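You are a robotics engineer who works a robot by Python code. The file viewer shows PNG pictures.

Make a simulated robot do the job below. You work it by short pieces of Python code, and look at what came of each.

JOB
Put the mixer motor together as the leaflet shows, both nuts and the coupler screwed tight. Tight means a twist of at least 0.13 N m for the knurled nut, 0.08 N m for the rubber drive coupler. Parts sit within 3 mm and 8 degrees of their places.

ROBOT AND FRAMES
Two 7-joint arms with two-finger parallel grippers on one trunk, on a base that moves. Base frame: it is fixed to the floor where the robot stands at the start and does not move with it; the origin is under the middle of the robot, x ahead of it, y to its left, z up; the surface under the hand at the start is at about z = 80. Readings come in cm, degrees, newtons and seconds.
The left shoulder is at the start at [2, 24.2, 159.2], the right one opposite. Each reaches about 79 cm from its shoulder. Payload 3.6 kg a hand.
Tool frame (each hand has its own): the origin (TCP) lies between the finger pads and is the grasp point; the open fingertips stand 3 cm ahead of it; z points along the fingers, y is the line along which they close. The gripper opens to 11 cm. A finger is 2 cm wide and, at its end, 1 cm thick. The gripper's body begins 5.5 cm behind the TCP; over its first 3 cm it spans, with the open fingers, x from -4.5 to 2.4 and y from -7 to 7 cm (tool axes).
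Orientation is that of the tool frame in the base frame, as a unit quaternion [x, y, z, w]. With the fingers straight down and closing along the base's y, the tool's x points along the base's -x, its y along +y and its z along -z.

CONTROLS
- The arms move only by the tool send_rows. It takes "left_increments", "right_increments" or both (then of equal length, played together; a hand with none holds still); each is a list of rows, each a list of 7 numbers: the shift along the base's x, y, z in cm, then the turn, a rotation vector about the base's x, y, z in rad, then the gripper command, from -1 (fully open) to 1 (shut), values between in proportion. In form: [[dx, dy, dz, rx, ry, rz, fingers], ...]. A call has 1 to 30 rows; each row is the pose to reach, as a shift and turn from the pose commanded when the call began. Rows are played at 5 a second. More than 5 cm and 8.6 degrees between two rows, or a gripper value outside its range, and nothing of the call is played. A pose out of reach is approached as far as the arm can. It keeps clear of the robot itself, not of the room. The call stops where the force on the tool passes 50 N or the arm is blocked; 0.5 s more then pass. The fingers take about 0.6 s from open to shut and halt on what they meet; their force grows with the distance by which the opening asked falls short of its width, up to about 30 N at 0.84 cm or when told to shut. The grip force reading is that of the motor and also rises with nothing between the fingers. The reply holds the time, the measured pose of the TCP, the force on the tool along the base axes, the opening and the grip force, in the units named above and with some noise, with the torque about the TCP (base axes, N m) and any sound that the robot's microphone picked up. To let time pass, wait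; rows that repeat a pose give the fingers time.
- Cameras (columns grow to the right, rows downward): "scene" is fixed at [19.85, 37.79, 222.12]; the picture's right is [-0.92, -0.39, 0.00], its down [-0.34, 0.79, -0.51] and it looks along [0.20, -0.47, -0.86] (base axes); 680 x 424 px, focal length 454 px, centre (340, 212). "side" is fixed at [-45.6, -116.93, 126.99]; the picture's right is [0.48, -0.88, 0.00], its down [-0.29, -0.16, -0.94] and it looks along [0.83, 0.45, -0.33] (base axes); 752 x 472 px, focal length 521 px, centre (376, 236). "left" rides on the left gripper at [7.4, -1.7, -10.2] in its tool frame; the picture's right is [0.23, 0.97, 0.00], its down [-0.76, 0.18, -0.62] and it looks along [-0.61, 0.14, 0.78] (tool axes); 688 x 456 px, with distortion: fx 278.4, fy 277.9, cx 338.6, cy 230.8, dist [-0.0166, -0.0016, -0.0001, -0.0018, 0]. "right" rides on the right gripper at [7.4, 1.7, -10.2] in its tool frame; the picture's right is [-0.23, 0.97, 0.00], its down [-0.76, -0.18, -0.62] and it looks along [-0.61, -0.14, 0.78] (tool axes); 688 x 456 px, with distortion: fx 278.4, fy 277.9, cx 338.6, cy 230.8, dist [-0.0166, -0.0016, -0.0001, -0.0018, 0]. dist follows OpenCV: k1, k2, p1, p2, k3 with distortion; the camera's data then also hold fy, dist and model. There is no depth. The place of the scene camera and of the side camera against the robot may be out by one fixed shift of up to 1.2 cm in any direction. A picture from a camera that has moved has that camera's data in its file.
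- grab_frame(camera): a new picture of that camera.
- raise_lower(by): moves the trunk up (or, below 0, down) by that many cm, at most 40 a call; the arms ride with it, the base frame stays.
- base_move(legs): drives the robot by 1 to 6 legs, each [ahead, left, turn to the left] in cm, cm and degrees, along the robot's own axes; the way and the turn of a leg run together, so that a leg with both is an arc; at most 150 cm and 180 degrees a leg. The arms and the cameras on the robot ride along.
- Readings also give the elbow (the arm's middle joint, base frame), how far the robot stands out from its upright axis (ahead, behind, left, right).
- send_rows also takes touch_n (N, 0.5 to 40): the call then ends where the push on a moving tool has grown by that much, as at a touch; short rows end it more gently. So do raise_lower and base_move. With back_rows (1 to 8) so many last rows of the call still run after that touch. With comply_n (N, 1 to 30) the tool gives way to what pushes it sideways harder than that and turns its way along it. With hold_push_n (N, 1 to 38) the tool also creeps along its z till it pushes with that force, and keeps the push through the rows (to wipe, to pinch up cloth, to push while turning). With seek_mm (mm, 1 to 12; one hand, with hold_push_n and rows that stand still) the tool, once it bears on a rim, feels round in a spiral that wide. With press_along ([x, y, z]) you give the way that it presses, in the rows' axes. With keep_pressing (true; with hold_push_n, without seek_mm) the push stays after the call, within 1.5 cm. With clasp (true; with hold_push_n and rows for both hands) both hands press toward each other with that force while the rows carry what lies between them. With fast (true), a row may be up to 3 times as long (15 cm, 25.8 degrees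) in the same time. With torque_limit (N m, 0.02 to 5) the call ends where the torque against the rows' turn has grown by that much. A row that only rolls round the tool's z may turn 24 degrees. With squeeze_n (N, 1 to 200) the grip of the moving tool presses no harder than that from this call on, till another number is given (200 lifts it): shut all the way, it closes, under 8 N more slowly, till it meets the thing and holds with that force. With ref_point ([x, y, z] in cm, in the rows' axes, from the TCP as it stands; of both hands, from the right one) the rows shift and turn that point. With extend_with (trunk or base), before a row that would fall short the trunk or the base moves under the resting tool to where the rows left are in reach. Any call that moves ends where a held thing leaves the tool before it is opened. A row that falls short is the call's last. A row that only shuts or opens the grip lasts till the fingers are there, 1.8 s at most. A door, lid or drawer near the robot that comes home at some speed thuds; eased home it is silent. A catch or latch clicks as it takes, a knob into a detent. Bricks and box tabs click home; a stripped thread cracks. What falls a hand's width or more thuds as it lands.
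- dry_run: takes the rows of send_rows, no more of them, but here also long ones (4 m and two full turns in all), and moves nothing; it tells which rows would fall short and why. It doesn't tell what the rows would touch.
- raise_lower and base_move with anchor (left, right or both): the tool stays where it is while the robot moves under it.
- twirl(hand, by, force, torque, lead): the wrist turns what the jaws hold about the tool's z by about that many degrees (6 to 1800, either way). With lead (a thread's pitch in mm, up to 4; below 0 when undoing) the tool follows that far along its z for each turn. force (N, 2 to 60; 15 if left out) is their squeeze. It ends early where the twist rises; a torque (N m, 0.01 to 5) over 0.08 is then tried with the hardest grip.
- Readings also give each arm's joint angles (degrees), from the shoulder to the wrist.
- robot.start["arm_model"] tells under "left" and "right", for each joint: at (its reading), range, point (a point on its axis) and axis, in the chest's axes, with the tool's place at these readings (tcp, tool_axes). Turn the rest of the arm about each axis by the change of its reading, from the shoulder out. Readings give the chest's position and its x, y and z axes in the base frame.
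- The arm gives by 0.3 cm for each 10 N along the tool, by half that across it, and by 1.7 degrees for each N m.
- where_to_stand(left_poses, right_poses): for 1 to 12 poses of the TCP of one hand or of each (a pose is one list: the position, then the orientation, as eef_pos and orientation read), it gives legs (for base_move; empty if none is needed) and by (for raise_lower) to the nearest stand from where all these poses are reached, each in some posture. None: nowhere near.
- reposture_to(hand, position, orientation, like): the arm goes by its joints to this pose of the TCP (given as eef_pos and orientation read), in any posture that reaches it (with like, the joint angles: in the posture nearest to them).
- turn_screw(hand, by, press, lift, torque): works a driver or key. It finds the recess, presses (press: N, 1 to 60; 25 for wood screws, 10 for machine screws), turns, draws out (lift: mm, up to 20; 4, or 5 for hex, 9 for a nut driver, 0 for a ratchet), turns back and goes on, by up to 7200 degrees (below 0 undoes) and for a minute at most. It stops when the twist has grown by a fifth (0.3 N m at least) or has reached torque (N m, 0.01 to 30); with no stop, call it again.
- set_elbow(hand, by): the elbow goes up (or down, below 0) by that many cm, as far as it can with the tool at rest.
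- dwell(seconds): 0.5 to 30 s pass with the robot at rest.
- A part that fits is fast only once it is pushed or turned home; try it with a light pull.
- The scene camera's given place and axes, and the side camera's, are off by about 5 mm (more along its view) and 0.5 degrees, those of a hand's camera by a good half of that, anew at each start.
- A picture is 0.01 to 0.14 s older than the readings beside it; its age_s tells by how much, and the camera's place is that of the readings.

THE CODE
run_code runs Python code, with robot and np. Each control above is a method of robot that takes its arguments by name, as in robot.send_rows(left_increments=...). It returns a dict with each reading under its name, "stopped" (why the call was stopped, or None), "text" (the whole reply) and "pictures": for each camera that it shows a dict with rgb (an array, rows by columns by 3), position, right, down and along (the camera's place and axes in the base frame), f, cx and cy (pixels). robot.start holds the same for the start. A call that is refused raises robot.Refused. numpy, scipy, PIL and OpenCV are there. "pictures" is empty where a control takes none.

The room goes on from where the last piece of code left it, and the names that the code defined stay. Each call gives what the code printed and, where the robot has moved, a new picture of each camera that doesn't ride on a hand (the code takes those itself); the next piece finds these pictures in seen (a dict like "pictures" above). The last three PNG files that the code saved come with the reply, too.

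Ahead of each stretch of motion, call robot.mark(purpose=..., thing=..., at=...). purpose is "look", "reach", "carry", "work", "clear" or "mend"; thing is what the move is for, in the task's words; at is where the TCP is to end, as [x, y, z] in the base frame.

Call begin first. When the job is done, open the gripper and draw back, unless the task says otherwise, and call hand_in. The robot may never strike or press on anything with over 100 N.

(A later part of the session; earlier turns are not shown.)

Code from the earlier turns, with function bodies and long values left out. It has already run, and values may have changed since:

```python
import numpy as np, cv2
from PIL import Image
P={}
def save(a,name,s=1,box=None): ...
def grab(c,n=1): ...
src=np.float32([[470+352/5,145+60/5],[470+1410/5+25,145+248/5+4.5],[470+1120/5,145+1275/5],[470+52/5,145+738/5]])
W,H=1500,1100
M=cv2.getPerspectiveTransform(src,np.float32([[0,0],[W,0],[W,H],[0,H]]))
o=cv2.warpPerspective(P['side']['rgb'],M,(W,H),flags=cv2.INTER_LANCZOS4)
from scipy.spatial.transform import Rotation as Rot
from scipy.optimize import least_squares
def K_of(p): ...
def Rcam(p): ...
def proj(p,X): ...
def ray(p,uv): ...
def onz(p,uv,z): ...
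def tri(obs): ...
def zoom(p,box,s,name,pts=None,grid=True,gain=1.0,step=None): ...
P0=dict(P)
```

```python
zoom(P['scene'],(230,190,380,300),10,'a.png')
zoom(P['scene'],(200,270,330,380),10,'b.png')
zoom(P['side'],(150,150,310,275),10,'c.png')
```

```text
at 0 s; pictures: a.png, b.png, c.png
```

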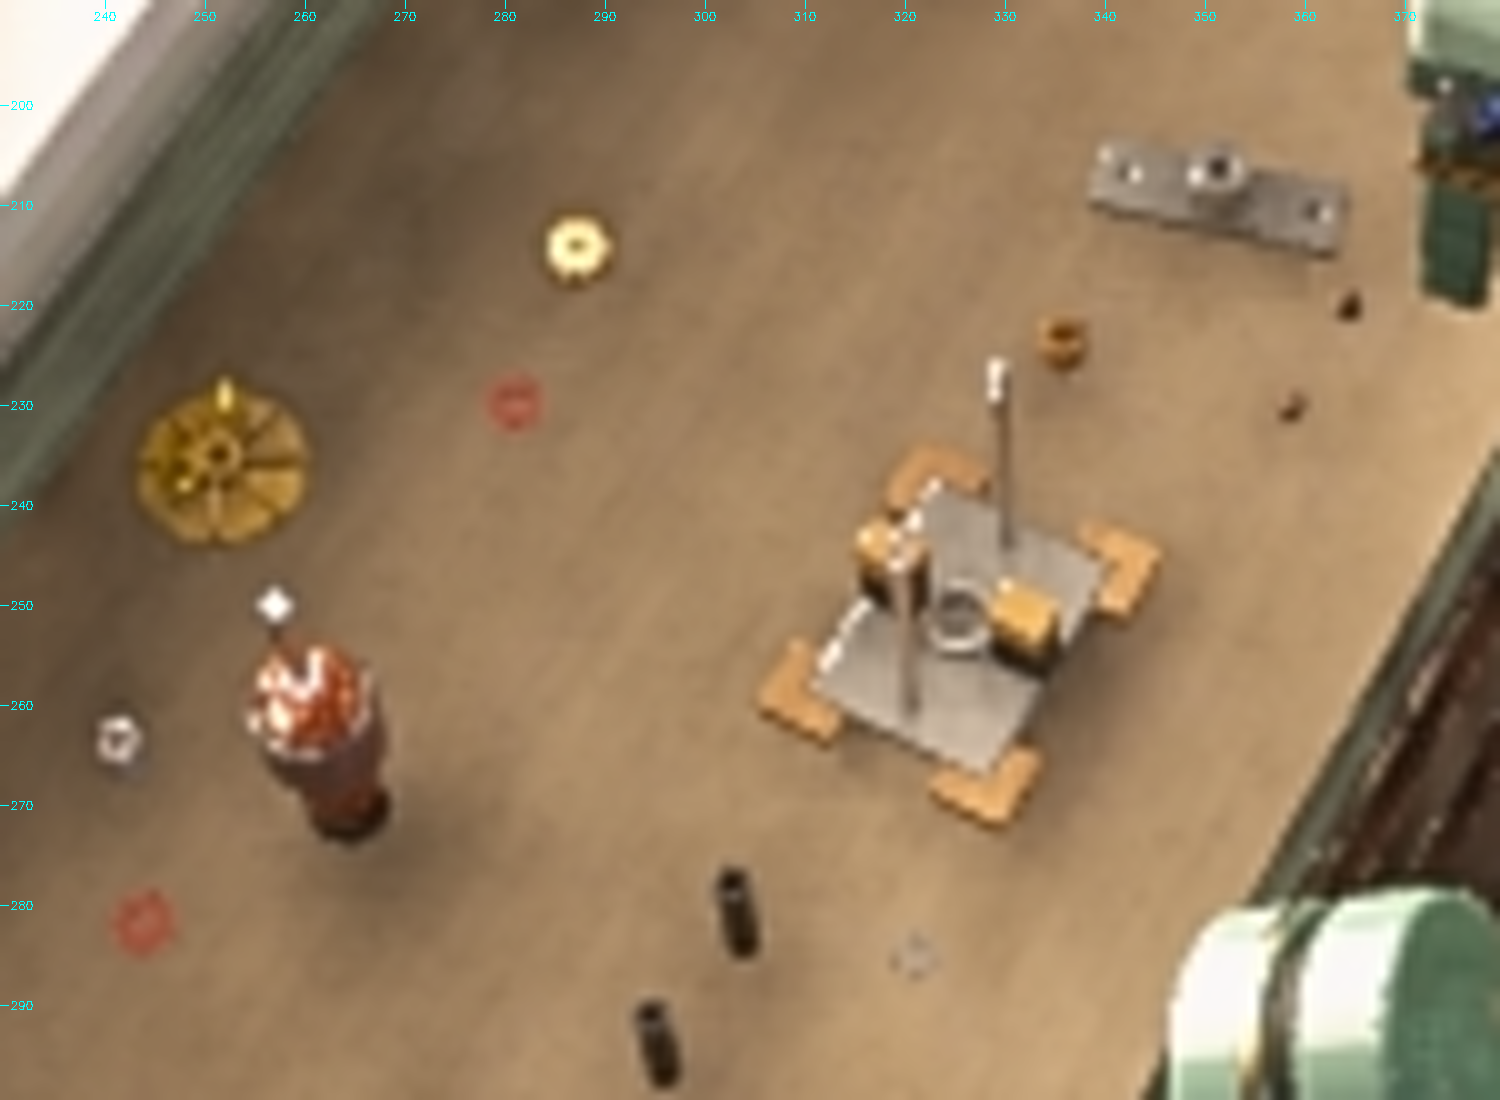

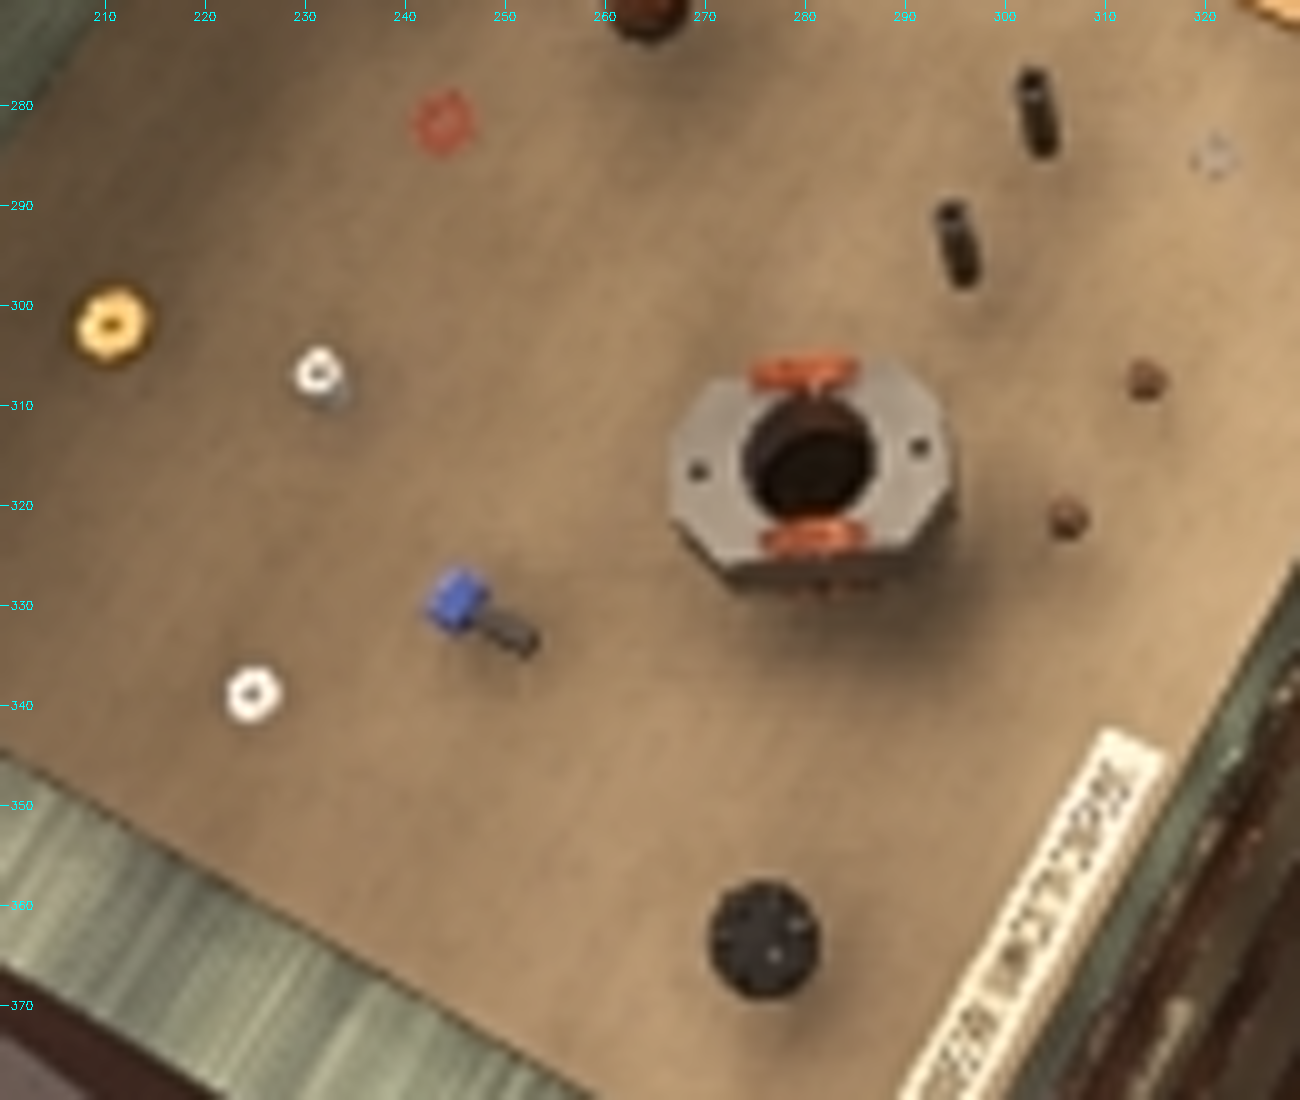

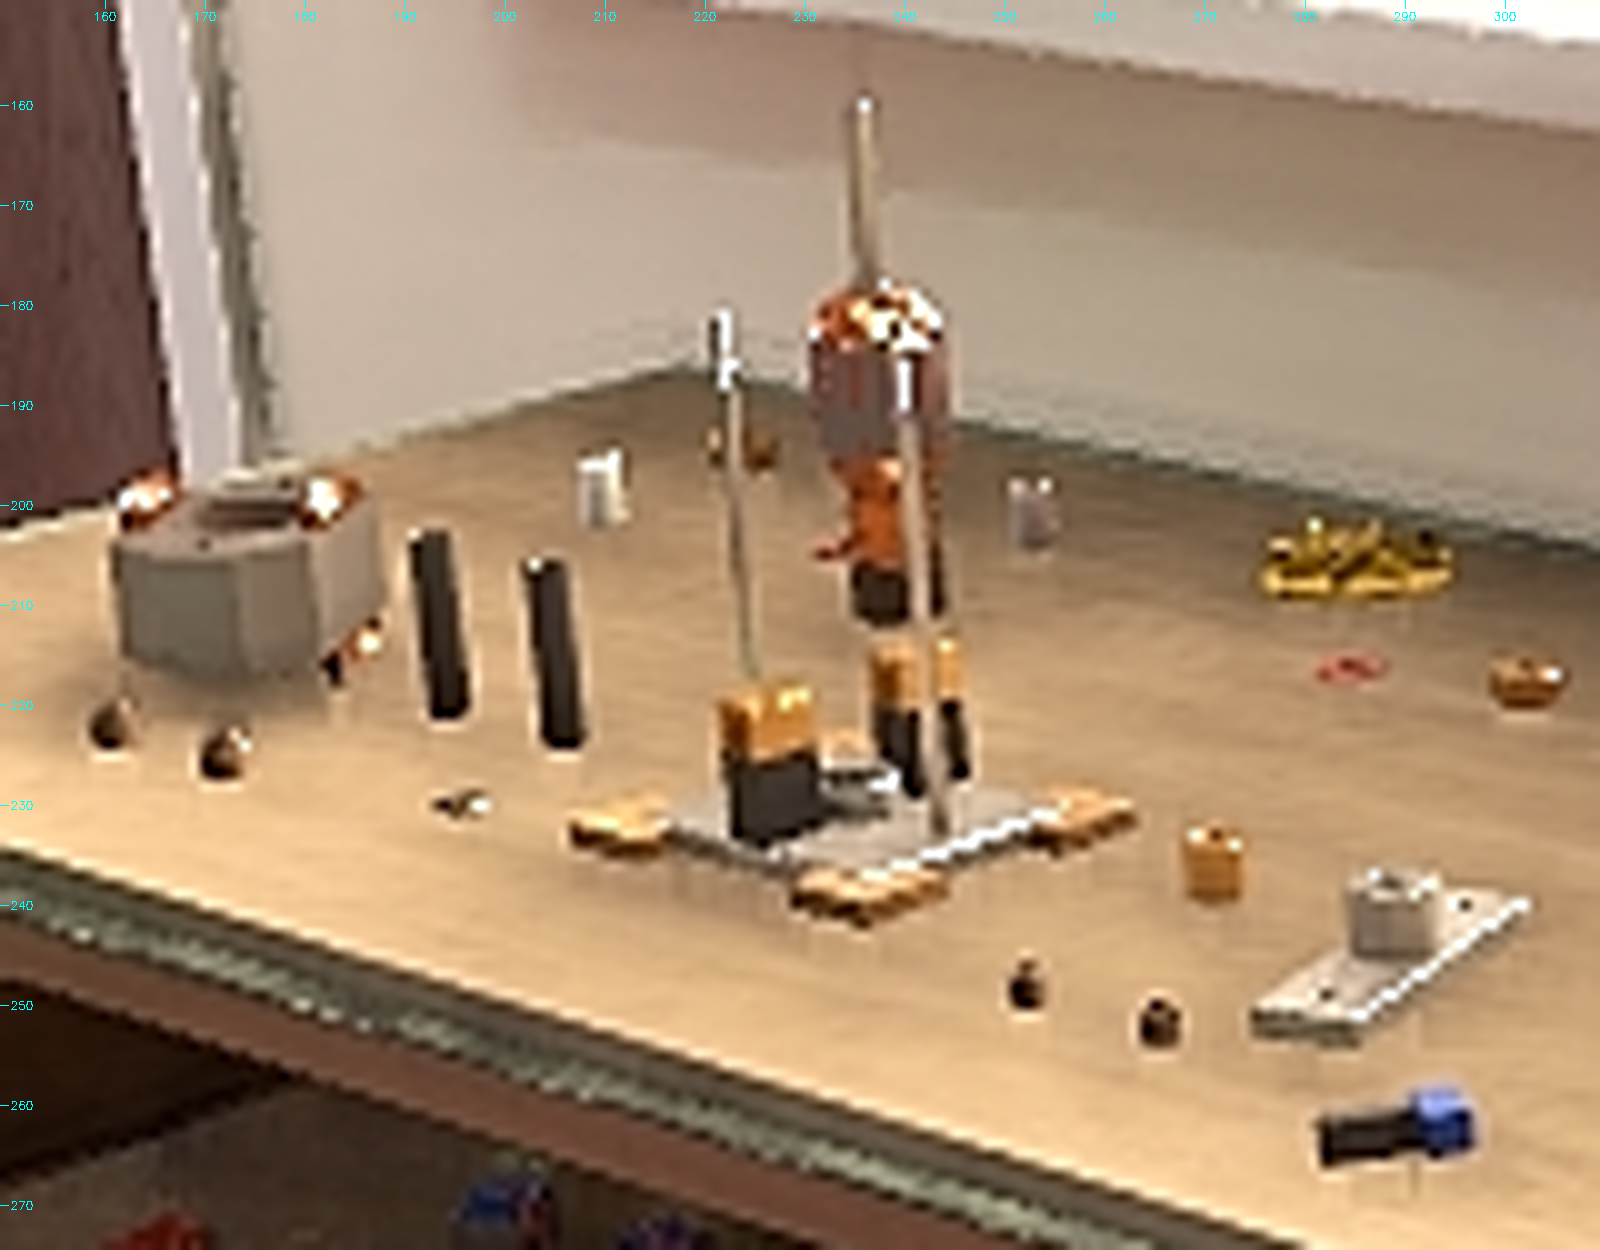

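```python
VIEWS={}; OBS=[]
def addview(name,cam,p): VIEWS[name]=(cam,p)
for c in P0: addview(c+'0',c,P0[c])
def addobs(view,d,sig=0.4):
    for k,uv in d.items(): OBS.append((view,k,np.array(uv,float),sig))
addobs('scene0',dict(nutA=(287.2,214.0),redA=(281.0,229.8),fan=(251.4,235.0),rotor=(257.0,249.9),wspA=(241.3,263.5),redB=(243.8,281.6),bush=(335.9,223.0),boss=(351.3,206.2),brF=(342.3,206.7),brN=(361.2,210.5),rodR=(329.1,226.0),rodRb=(330.2,244.3),bspA=(302.8,277.5),bspB=(294.7,290.8),swA=(321.1,285.2),nutB=(210.7,301.9),wspB=(231.4,306.7),swB=(224.8,338.8),stF=(269.3,316.6),stN=(291.4,314.2),rodL=(319.5,244)))
addobs('side0',dict(rotor=(235.8,159.5),rodL=(221.5,180.7),rodR=(239.8,185.0),rodRb=(243.5,233.0),bspA=(204.0,205.8),bspB=(192.5,203.0),swA=(195.7,229.9),bush=(270.8,233.0),boss=(288.5,237.8),brN=(282.2,248.9),brF=(296.0,239.9),nutA=(302.2,216.3),redA=(284.5,216.3),wspA=(252.6,197.9),wspB=(209.5,195.3),stN=(170.2,203.9),fan=(285.3,203.3),nutB=(223.5,193)),0.5)
addobs('right0',dict(brN=(291.7,167.3),brF=(311.2,201.7),boss=(300.7,190.8),bush=(353.0,192.2),nutA=(385.5,260.7),redA=(415.3,251.0),rodRb=(400.8,172.2),rodR=(418.8,221.3),swA=(496.9,131.9),bspA=(521.5,178.2),bspB=(557.5,174.1),stN=(611.4,147.8),stF=(621.5,180.6),swB=(642.2,208.1),wspB=(589.8,234.8)))
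addobs('left0',dict(swA=(218.0,199.5),bspA=(220.3,251.0),bspB=(254.8,258.8),stN=(303.2,253.2)))
CAL={c:np.zeros(6) for c in ['scene','side','left','right']}
def corr(p,c,x=None):
    x=CAL[c] if x is None else x
    R=Rcam(p); q=dict(p)
    q['position']=p['position']+R.T@x[:3]
    R2=Rot.from_rotvec(x[3:]).as_matrix()@R
    q['right'],q['down'],q['along']=R2
    return q
PTS={}
def BA(verbose=True):
    cams=list(CAL); names=[]
    for v,k,uv,s in OBS:
        if k not in names and sum(1 for o in OBS if o[1]==k)>=2: names.append(k)
    X0=[tri([(corr(VIEWS[v][1],VIEWS[v][0]),uv) for v,kk,uv,s in OBS if kk==k])[0] for k in names]
    byv={}
    for v,k,uv,s in OBS:
        if k in names: byv.setdefault(v,[]).append((names.index(k),uv,s))
    def f(x):
        C=x[:24].reshape(4,6); X=x[24:].reshape(-1,3); r=[]
        for v,l in byv.items():
            c,p=VIEWS[v]; q=corr(p,c,C[cams.index(c)])
            r.append(((proj(q,X[[i for i,_,_ in l]])-np.array([u for _,u,_ in l]))/np.array([s for _,_,s in l])[:,None]).ravel())
        for i,c in enumerate(cams):
            r.append(C[i]/(np.r_[[.9]*3,[.008]*3] if c in('scene','side') else np.r_[[.25]*3,[.005]*3]))
        return np.concatenate(r)
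    s=least_squares(f,np.r_[np.concatenate([CAL[c] for c in cams]),np.ravel(X0)],loss='soft_l1',x_scale='jac')
    for i,c in enumerate(cams): CAL[c]=s.x[6*i:6*i+6]
    for k,X in zip(names,s.x[24:].reshape(-1,3)): PTS[k]=X
    if verbose:
        for c in cams: print(c,CAL[c][:3],np.degrees(CAL[c][3:]))
        for k in names: print(k,PTS[k],[ (v,float(np.round(np.linalg.norm(proj(corr(VIEWS[v][1],VIEWS[v][0]),PTS[k])[0]-uv),1))) for v,kk,uv,_ in OBS if kk==k])
BA()
for i in range(3):
    r=robot.grab_frame(camera='right'); print(r['text']); print(list(r['pictures']['right']['position']),list(r['pictures']['right']['along']))
```

```text
scene [-0.   -0.15  0.44] [ 0.54 -0.21 -0.29]
side [ 0.37  0.28 -0.09] [0.14 0.29 0.19]
left [0.03 0.07 0.18] [ 0.08 -0.09  0.03]
right [-0.04 -0.04 -0.25] [0.03 0.12 0.08]
nutA [ 68.52 -29.61  82.11] [('scene0', 0.3), ('side0', 0.1), ('right0', 0.1)]
redA [ 68.04 -23.49  81.27] [('scene0', 0.1), ('side0', 0.1), ('right0', 0.1)]
fan [ 76.25 -17.3   82.28] [('scene0', 0.1), ('side0', 0.1)]
rotor [66.46 -7.83 96.67] [('scene0', 0.2), ('side0', 0.2)]
wspA [73.91 -6.28 83.08] [('scene0', 0.0), ('side0', 0.1)]
bush [ 51.07 -32.75  82.88] [('scene0', 0.1), ('side0', 0.1), ('right0', 0.1)]
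boss [ 48.42 -40.61  83.81] [('scene0', 0.2), ('side0', 0.2), ('right0', 0.1)]
brF [ 51.78 -40.08  82.08] [('scene0', 0.1), ('side0', 0.2), ('right0', 0.1)]
brN [ 45.   -41.18  82.16] [('scene0', 0.3), ('side0', 0.2), ('right0', 0.1)]
rodR [ 49.89 -24.82  94.74] [('scene0', 0.3), ('side0', 0.4), ('right0', 0.1)]
rodRb [ 49.77 -24.77  81.93] [('scene0', 0.1), ('side0', 0.5), ('right0', 0.1)]
bspA [52.16 -8.55 86.39] [('scene0', 0.2), ('side0', 0.2), ('right0', 0.0), ('left0', 0.0)]
bspB [52.65 -3.54 86.35] [('scene0', 0.1), ('side0', 0.1), ('right0', 0.0), ('left0', 0.1)]
swA [ 46.76 -10.34  81.26] [('scene0', 0.3), ('side0', 0.1), ('right0', 0.2), ('left0', 0.2)]
nutB [76.74  8.94 82.07] [('scene0', 0.1), ('side0', 0.2)]
wspB [69.56  7.92 83.05] [('scene0', 0.1), ('side0', 0.1), ('right0', 0.0)]
swB [66.95 17.27 81.19] [('scene0', 0.1), ('right0', 0.0)]
stF [56.37  6.72 85.71] [('scene0', 0.1), ('right0', 0.0)]
stN [50.51  3.42 85.63] [('scene0', 0.2), ('side0', 0.5), ('right0', 0.1), ('left0', 0.1)]
rodL [ 50.25 -17.9   94.88] [('scene0', 0.4), ('side0', 0.5)]
taken
[np.float64(28.25), np.float64(-29.68), np.float64(121.7)] [np.float64(0.6068), np.float64(-0.1417), np.float64(-0.7821)]
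taken
[np.float64(28.25), np.float64(-29.68), np.float64(121.7)] [np.float64(0.6068), np.float64(-0.1417), np.float64(-0.7821)]
taken
[np.float64(28.25), np.float64(-29.68), np.float64(121.7)] [np.float64(0.6068), np.float64(-0.1417), np.float64(-0.7821)]
at 0 s; pictures: none, as the robot has not moved
```

```python
def V(n): return corr(VIEWS[n][1],VIEWS[n][0])
S,D,R0,L0=V('scene0'),V('side0'),V('right0'),V('left0')
ZM=81.1
def z5(x,y): return (150+x/5-.5,130+y/5-.5)
print('mat corners',[onz(S,z5(*q),ZM) for q in [(703,1335),(103,988),(820,5)]], onz(R0,(112,127),ZM))
print('table edge',onz(S,(291,419),80),onz(S,(151,335),80))
print('coupler',onz(S,(275.9,363),ZM+1.5),'redB',onz(S,(243.8,281.6),ZM+.15),'brushL cap',onz(S,(244.8,329),ZM+1.2),onz(S,(252.5,333.3),ZM+.6))
print('brushR',onz(R0,(237.5,150.5),ZM+1.2),onz(R0,(241,132),ZM+.5))
def ra(x,y): return (220+x/6-.5,110+y/6-.5)
def sa(x,y): return (230+x/10-.5,190+y/10-.5)
def da(x,y): return (150+x/10-.5,150+y/10-.5)
print('near holder top',tri([(R0,ra(1262,335)),(S,sa(1022,610)),(D,da(767,695))]))
print('far holder top',tri([(R0,ra(1252,520)),(S,sa(888,545)),(D,da(917,645))]))
print('seat',tri([(R0,ra(1222,378)),(S,sa(958,620)),(D,da(850,770))]))
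for q in [(1231,297),(1293,291),(1293,370),(1229,380),(1225,486),(1281,482),(1278,550),(1223,555)]: print(onz(R0,ra(*q),85.5))
print('plate',[onz(R0,ra(*q),81.75) for q in [(1045,260),(1052,494),(1405,213)]])
print('sill',tri([(S,(121,357)),(D,(184,143))]))
print('pegs',[onz(S,q,ZM+.5) for q in [(364,219.6),(358.3,230.3),(314,307.3),(306.2,321.2)]])
Qd=[0,1,0,0]
def tryw(**k):
    try:
        r=robot.where_to_stand(**k); print(r['text'])
    except Exception as e: print(e)
tryw(right_poses=[[50,-21,86]+Qd,[51,-33,84]+Qd,[68.5,-29.6,84]+Qd,[76,-17,84]+Qd,[41,-50,84]+Qd,[50,-21,112]+Qd],left_poses=[[77,9,84]+Qd,[67,17,84]+Qd,[50,-18,98]+Qd,[46,-10,84]+Qd,[50,-21,112]+Qd])
tryw(right_poses=[[50,-21,86]+Qd,[51,-33,84]+Qd,[68.5,-29.6,84]+Qd,[41,-50,84]+Qd,[50,-21,112]+Qd])
```

```text
mat corners [array([41.11, 24.41, 81.1 ]), array([84.59, 20.73, 81.1 ]), array([ 76.37, -69.03,  81.1 ])] [ 33.33 -64.88  81.1 ]
table edge [38.4  29.62 80.  ] [89.18 25.02 80.  ]
coupler [48.88 17.8  82.6 ] redB [70.68 -1.48 81.25] brushL cap [62.43 12.39 82.3 ] [59.77 12.54 81.7 ]
brushR [ 40.54 -48.04  82.3 ] [ 38.3  -46.63  81.6 ]
near holder top (array([ 47.59, -21.16,  85.76]), [array([0.2, 0.2]), array([0.1, 0. ]), array([0. , 0.1])])
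far holder top (array([ 52.64, -21.59,  85.81]), [array([0.1, 0.3]), array([0.1, 0. ]), array([-0. ,  0.1])])
seat (array([ 50.06, -21.36,  82.94]), [array([ 1.3, -0.2]), array([ 0.1, -0.5]), array([0.1, 0.4])])
[ 46.56 -21.79  85.5 ]
[ 46.73 -20.39  85.5 ]
[ 48.77 -20.43  85.5 ]
[ 48.69 -21.93  85.5 ]
[ 51.64 -22.15  85.5 ]
[ 51.84 -20.78  85.5 ]
[ 53.87 -20.9   85.5 ]
[ 53.7  -22.29  85.5 ]
plate [array([ 46.4 , -25.51,  81.75]), array([ 53.24, -26.07,  81.75]), array([ 47.18, -16.67,  81.75])]
sill (array([85.42, 34.72, 95.4 ]), [array([0.5, 1. ]), array([ 0.7, -0.4])])
pegs [array([ 42.72, -38.47,  81.6 ]), array([ 43. , -33.7,  81.6]), array([45.72, -2.43, 81.6 ]), array([46.11,  2.61, 81.6 ])]
legs: [[7.5, -7.5, 0.0]]
by: -60.0
legs: [[7.5, 0.0, 0.0]]
by: -60.0
at 0 s; pictures: scene, side
```

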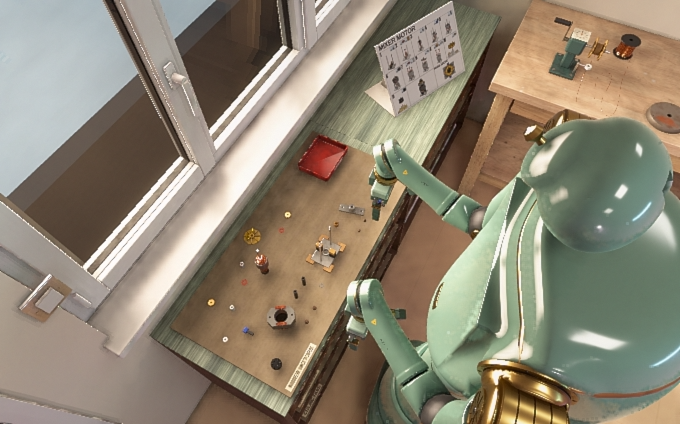

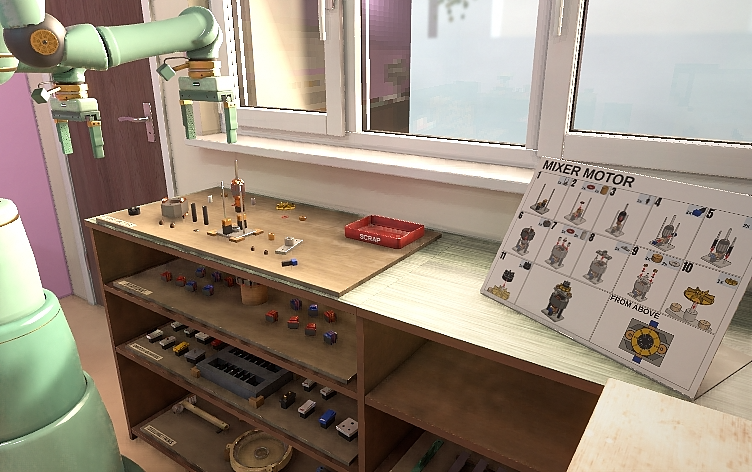

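```python
RD=np.array([[-1,0,0],[0,1,0],[0,0,-1.]])
def ORI(yaw,th=0,roll=0):
    return Rot.from_euler('z',yaw,degrees=True).as_matrix()@Rot.from_euler('y',-th,degrees=True).as_matrix()@Rot.from_euler('x',roll,degrees=True).as_matrix()@RD
def pose(p,R): return [float(v) for v in p]+[float(v) for v in Rot.from_matrix(R).as_quat()]
def tipTCP(tip,R): return np.asarray(tip,float)-3*R[:,2]
for x in [45,50,55,60,65,70,76]:
    for th in [0,35]:
        R=ORI(0,th)
        r=robot.where_to_stand(right_poses=[pose(tipTCP([x,-21,81.5],R),R)])
        print(x,th,r['text'].replace('\n',' '))
for x in [50,55,60,65,70,76]:
    r=robot.dry_run(right_increments=[[x-35.5,10,-27,0,0,0,-1]]); print(x,r['text'])
```

```text
45 0 legs: [] by: -30.0
45 35 legs: [] by: -30.0
50 0 legs: [] by: -40.0
50 35 legs: [] by: -30.0
55 0 legs: [] by: -50.0
55 35 legs: [] by: -30.0
60 0 legs: [[7.5, 0.0, 0.0]] by: -40.0
60 35 legs: [] by: -40.0
65 0 legs: [[7.5, 0.0, 0.0]] by: -50.0
65 35 legs: [] by: -50.0
70 0 legs: [[7.5, 0.0, 0.0]] by: -60.0
70 35 legs: [] by: -50.0
76 0 legs: [[7.5, 0.0, 0.0], [0.0, 0.0, 15.0]] by: -60.0
76 35 legs: [] by: -60.0
50 right hand would fall short: row 1 (row 1: the arm is stretched; short by 14.4 cm and 0.0 degrees; the last pose is in reach with the trunk moved by -25.0 cm; with extend_with the robot looks for a place from which the rows are in reach)
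55 right hand would fall short: row 1 (row 1: the arm is stretched; short by 17.6 cm and 0.0 degrees; the last pose is in reach with the trunk moved by -35.0 cm; with extend_with the robot looks for a place from which the rows are in reach)
60 right hand would fall short: row 1 (row 1: the arm is stretched; short by 21.0 cm and 0.0 degrees; the last pose is in reach with the trunk moved by -40.0 cm; with extend_with the robot looks for a place from which the rows are in reach)
65 right hand would fall short: row 1 (row 1: the arm is stretched; short by 24.7 cm and 0.0 degrees; the last pose is in reach with the trunk moved by -50.0 cm; with extend_with the robot looks for a place from which the rows are in reach)
70 right hand would fall short: row 1 (row 1: the arm is stretched; short by 28.5 cm and 0.0 degrees; the last pose is in reach with the trunk moved by -60.0 cm; with extend_with the robot looks for a place from which the rows are in reach)
76 right hand would fall short: row 1 (row 1: the arm is stretched; short by 33.3 cm and 0.0 degrees; the last pose is in reach with the trunk moved by -65.0 cm; with extend_with the robot looks for a place from which the rows are in reach)
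at 0 s; pictures: scene, side
```

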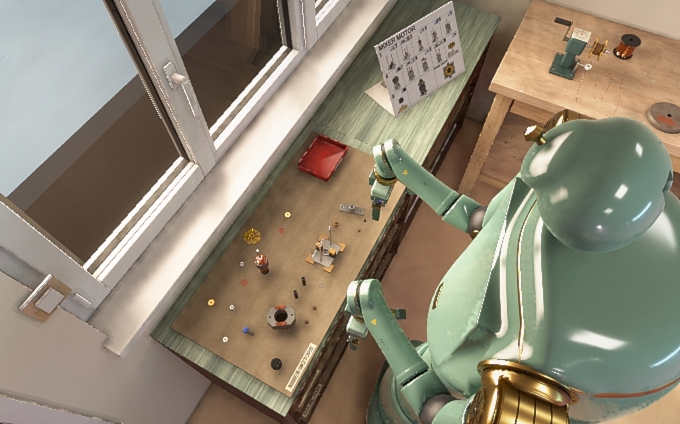

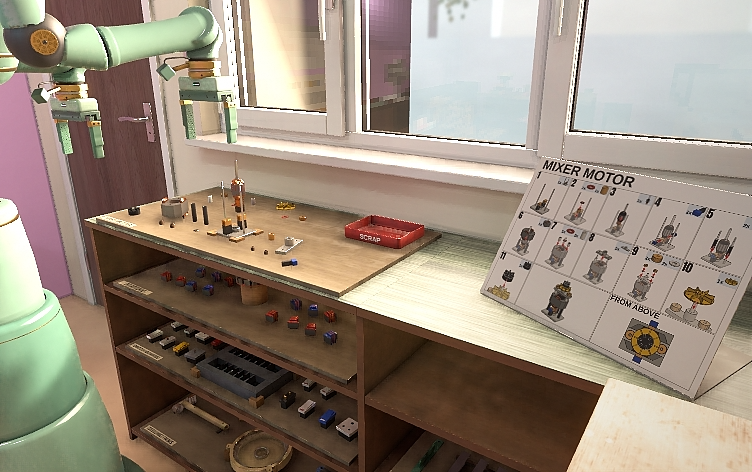

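```python
zoom(P['side'],(0,0,300,200),5,'a.png',step=20)
zoom(P['side'],(0,100,752,472),2,'b.png',step=50)
zoom(P['scene'],(60,0,520,424),3,'c.png',step=20)
```

```text
at 0 s; pictures: a.png, b.png, c.png
```

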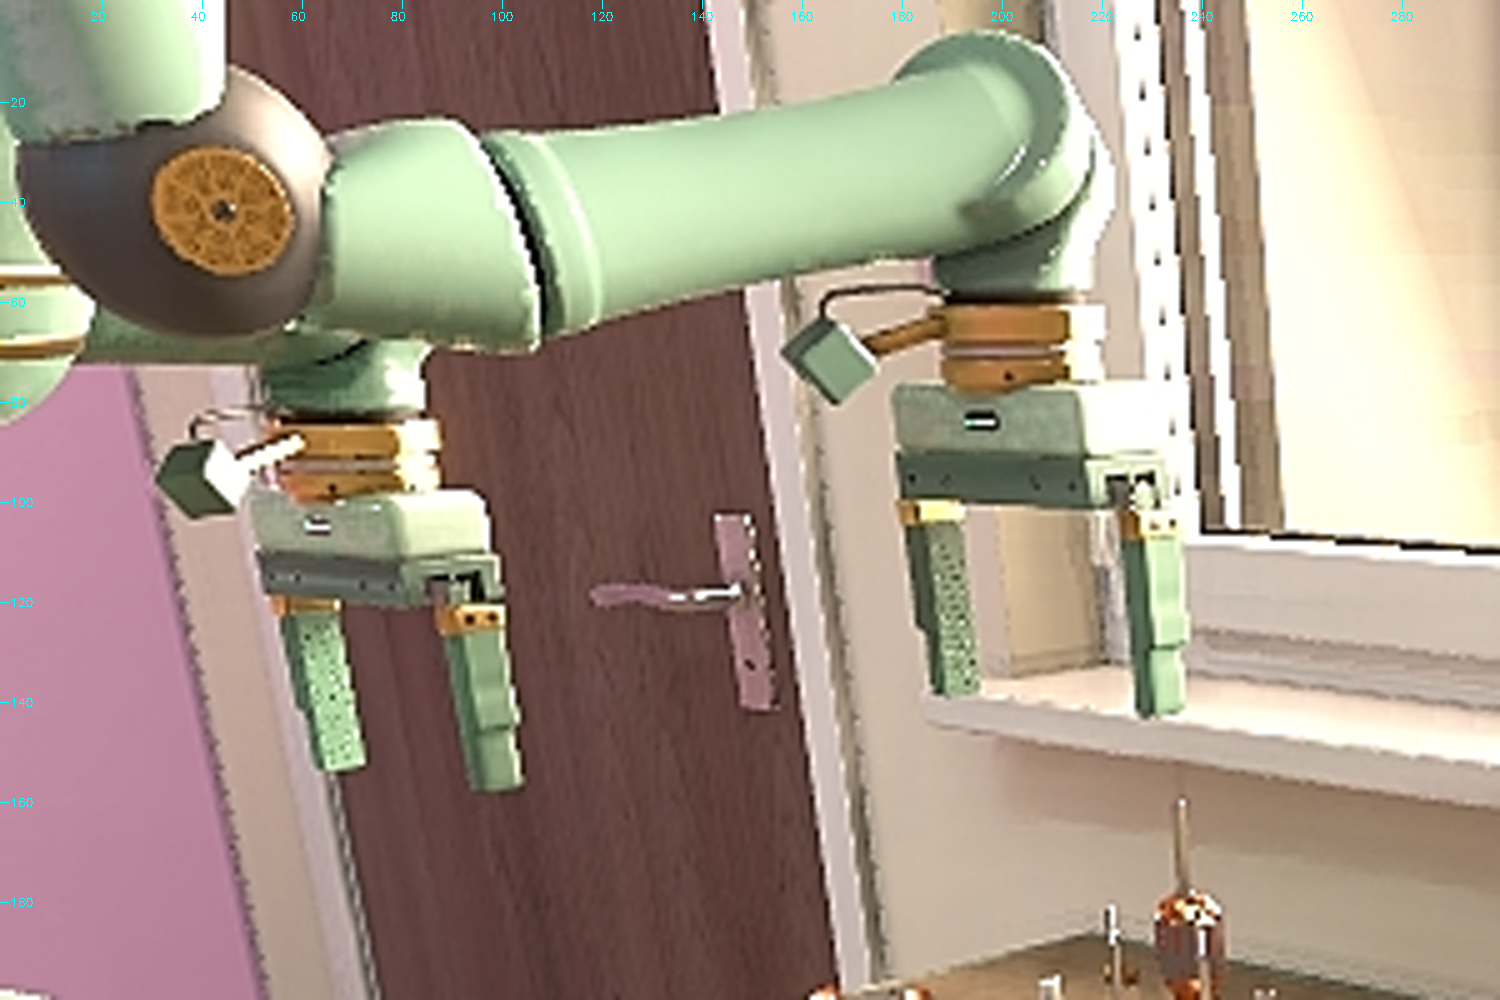

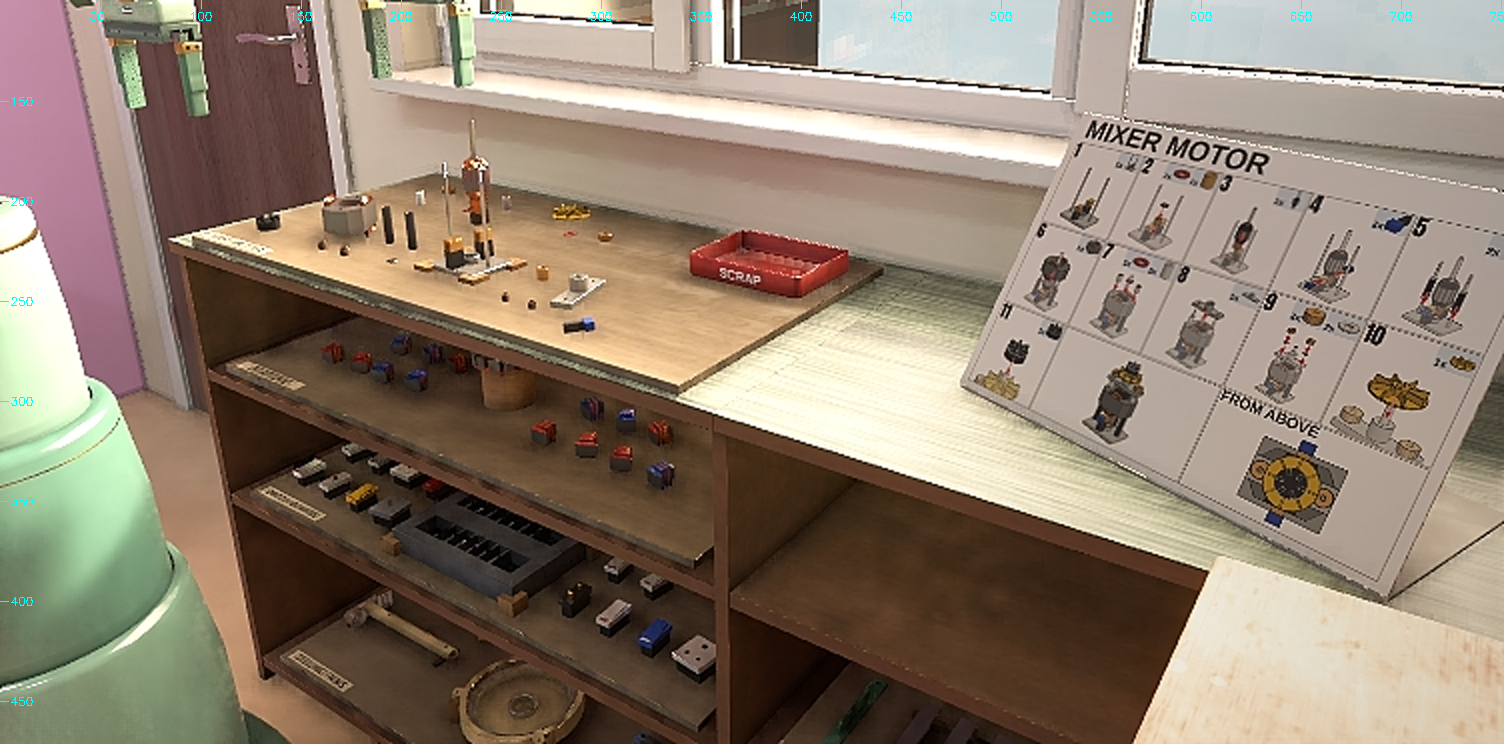

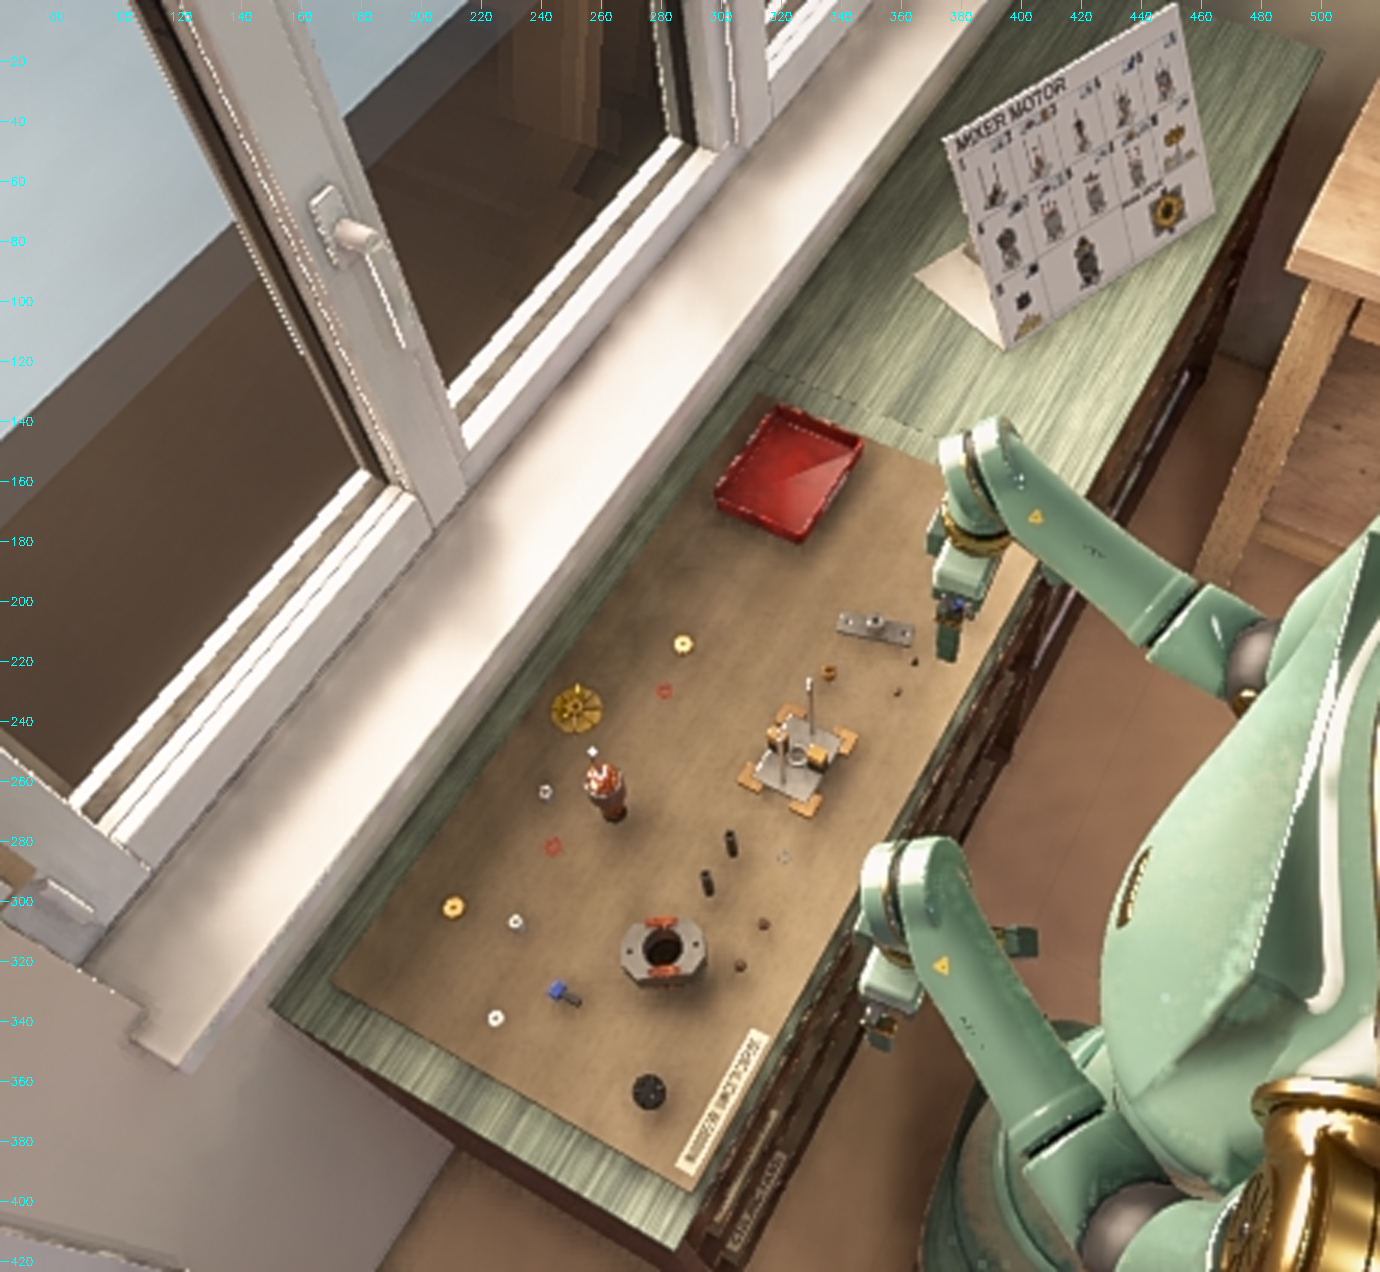

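```python
from scipy.spatial.transform import Slerp
LAST=dict(robot.start); GRIP={'left':-1.0,'right':-1.0}; LOG=[]
def upd(r):
    for k,v in r.items():
        if k!='pictures': LAST[k]=v
    return r
def st(h): return np.array(LAST[h+'_eef_pos'],float),Rot.from_quat(LAST[h+'_orientation']).as_matrix()
def tip(h):
    p,R=st(h); return p+3*R[:,2]
def g_of(w): return float(np.clip(1-2*w/11.0,-1,1))
def show(r,hs=('left','right')):
    print('t',r.get('clock'),'stopped:',r.get('stopped'))
    for h in hs:
        p,R=st(h); print(' ',h,'tcp',p,'tip',p+3*R[:,2],'z',R[:,2],'y',R[:,1],'F',LAST[h+'_contact_force'],'T',LAST[h+'_torque'],'w',LAST[h+'_gripper_width'],'gf',LAST[h+'_gripper_force'],'\n     q',LAST[h+'_joint angles'],'elb',LAST[h+'_elbow'])
    for l in r['text'].split('\n'):
        if not l.startswith(('left_','right_','clock','trunk travel','robot x','stands out','chest')): print('  |',l)
AM=robot.start['arm_model']
def FK(h,q):
    m=AM[h]; R=np.eye(3); t=np.zeros(3); pts=[]
    for i in range(7):
        a=np.array(m['axis'][i]);a=a/np.linalg.norm(a); c=np.array(m['point'][i]); pts.append(R@c+t)
        Ri=Rot.from_rotvec(a*np.radians(q[i]-m['at'][i])).as_matrix()
        t=R@(c-Ri@c)+t; R=R@Ri
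    return R@np.array(m['tcp'])+t, R@np.array(m['tool_axes']).T, pts
def chest(): return np.array(LAST['chest position'],float),np.array(LAST['chest axes'],float).T
def IK(h,p,R,q0=None,ch=None):
    cp,cR=ch or chest(); q0=np.array(LAST[h+'_joint angles'] if q0 is None else q0,float)
    rg=np.array(AM[h]['range'])
    def f(q):
        a,b,_=FK(h,q); return np.r_[cR@a+cp-p,30*Rot.from_matrix(cR@b@R.T).as_rotvec(),0.002*(q-q0)]
    s=least_squares(f,np.clip(q0,rg[:,0]+1.1,rg[:,1]-1.1),bounds=(rg[:,0]+1,rg[:,1]-1))
    return s.x,np.linalg.norm(s.fun[:6]),cR@FK(h,s.x)[2][3]+cp
robot.mark(purpose="reach",thing="bronze bush",at=[49.7,-32.6,85])
r=upd(robot.base_move(legs=[[5,-10,0]]))
print(r['text'])
for h in ['left','right']:
    addview(h+'1',h,grab(h,6)); p=VIEWS[h+'1'][1]; a,R=st(h); print(h,R.T@(p['position']-a), Rcam(p)@R)
```

```text
clock: 2.8
left_eef_pos: [33.23, -6.39, 106.26]
left_orientation: [-0.001, 1.0, 0.0, -0.001]
left_contact_force: [-0.1, -0.7, 0.2]
left_torque: [0.02, 0.0, -0.03]
left_gripper_width: 10.97
left_gripper_force: 0.1
left_joint angles: [3.7, -0.2, -40.3, 87.3, 37.6, -109.8, 75.8]
left_elbow: [11.3, 12.47, 128.27]
right_eef_pos: [40.81, -41.35, 111.39]
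right_orientation: [-0.001, 1.0, 0.002, 0.0]
right_contact_force: [0.2, 1.0, 0.8]
right_torque: [0.03, -0.02, 0.02]
right_gripper_width: 11.01
right_gripper_force: 0.0
right_joint angles: [5.5, -2.6, 15.7, 95.4, 132.5, 124.3, 120.4]
right_elbow: [12.9, -33.34, 128.18]
trunk travel left (down, up): [-70.4, 5.9]
robot x, y, heading: [4.94, -10.1, -0.1]
stands out: [41.5, 31.8, 30.4, 38.5]
chest position: [5.16, -10.06, 159.22]
chest axes: [[1.0, 0.0023, -0.002], [-0.0023, 1.0, 0.0017], [0.002, -0.0017, 1.0]]
left [  7.29  -1.62 -10.23] [[ 0.23  0.97 -0.  ]
 [-0.76  0.18 -0.62]
 [-0.61  0.14  0.78]]
right [  7.37   1.9  -10.28] [[-0.23  0.97  0.  ]
 [-0.76 -0.18 -0.62]
 [-0.61 -0.14  0.78]]
at 3 s; pictures: scene, side
```

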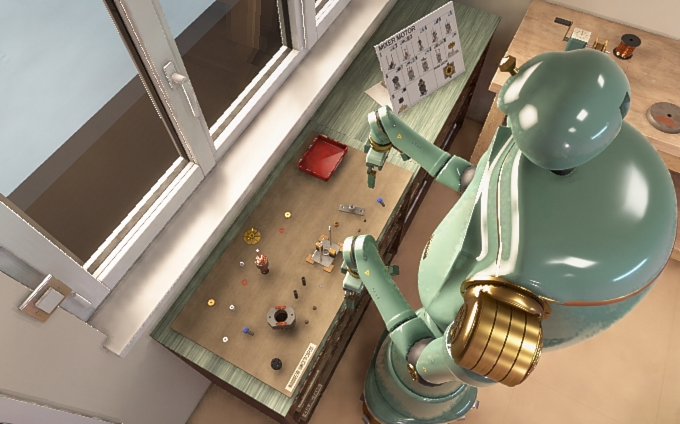

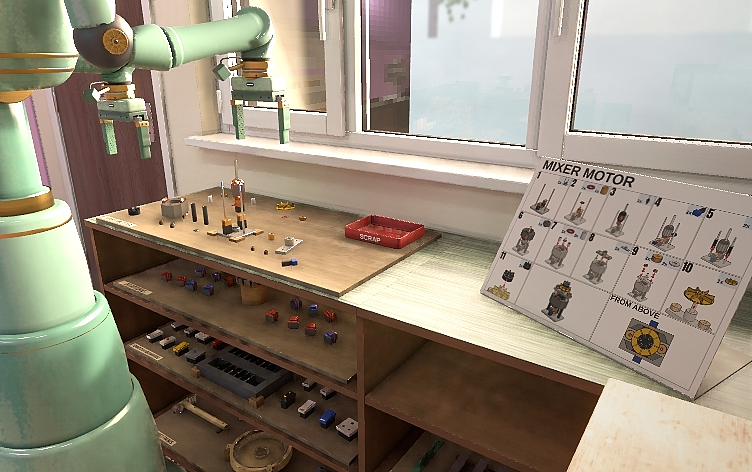

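```python
for i in range(3):
    r=upd(robot.dwell(seconds=0.5))
    for h in ['left','right']:
        p=robot.grab_frame(camera=h)['pictures'][h]
        print(h,r[h+'_eef_pos'],r[h+'_orientation'],p['position'],np.round(p['along'],4).tolist(),r[h+'_joint angles'])
print(VIEWS['left1'][1]['position'],VIEWS['right1'][1]['position'])
save(VIEWS['left1'][1]['rgb'],'a.png',2);save(VIEWS['right1'][1]['rgb'],'b.png',2)
```

```text
left [33.28, -6.15, 106.41] [-0.001, 1.0, 0.0, 0.0] [ 25.87  -7.89 116.55] [0.6047, 0.1437, -0.7834] [3.7, -0.2, -40.3, 87.3, 37.6, -109.8, 75.8]
right [40.7, -41.05, 111.35] [-0.002, 1.0, 0.0, 0.0] [ 33.27 -39.43 121.68] [0.6067, -0.1408, -0.7824] [5.5, -2.6, 15.7, 95.4, 132.5, 124.3, 120.4]
left [33.25, -6.11, 106.41] [-0.001, 1.0, 0.0, 0.0] [ 25.85  -7.84 116.56] [0.6048, 0.1434, -0.7833] [3.7, -0.2, -40.3, 87.3, 37.6, -109.8, 75.8]
right [40.68, -41.0, 111.37] [-0.002, 1.0, 0.0, 0.0] [ 33.24 -39.38 121.7 ] [0.6068, -0.141, -0.7823] [5.5, -2.6, 15.7, 95.4, 132.5, 124.4, 120.4]
left [33.24, -6.09, 106.29] [-0.001, 1.0, 0.0, 0.0] [ 25.94  -7.82 116.54] [0.6069, 0.1435, -0.7817] [3.7, -0.2, -40.3, 87.3, 37.6, -109.8, 75.8]
right [40.64, -41.08, 111.43] [-0.002, 1.0, -0.001, 0.0] [ 33.31 -39.29 121.8 ] [0.6071, -0.1402, -0.7822] [5.5, -2.6, 15.7, 95.4, 132.5, 124.4, 120.4]
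[ 25.96  -8.02 116.5 ] [ 33.44 -39.51 121.68]
at 4 s; pictures: scene, side, a.png, b.png
```

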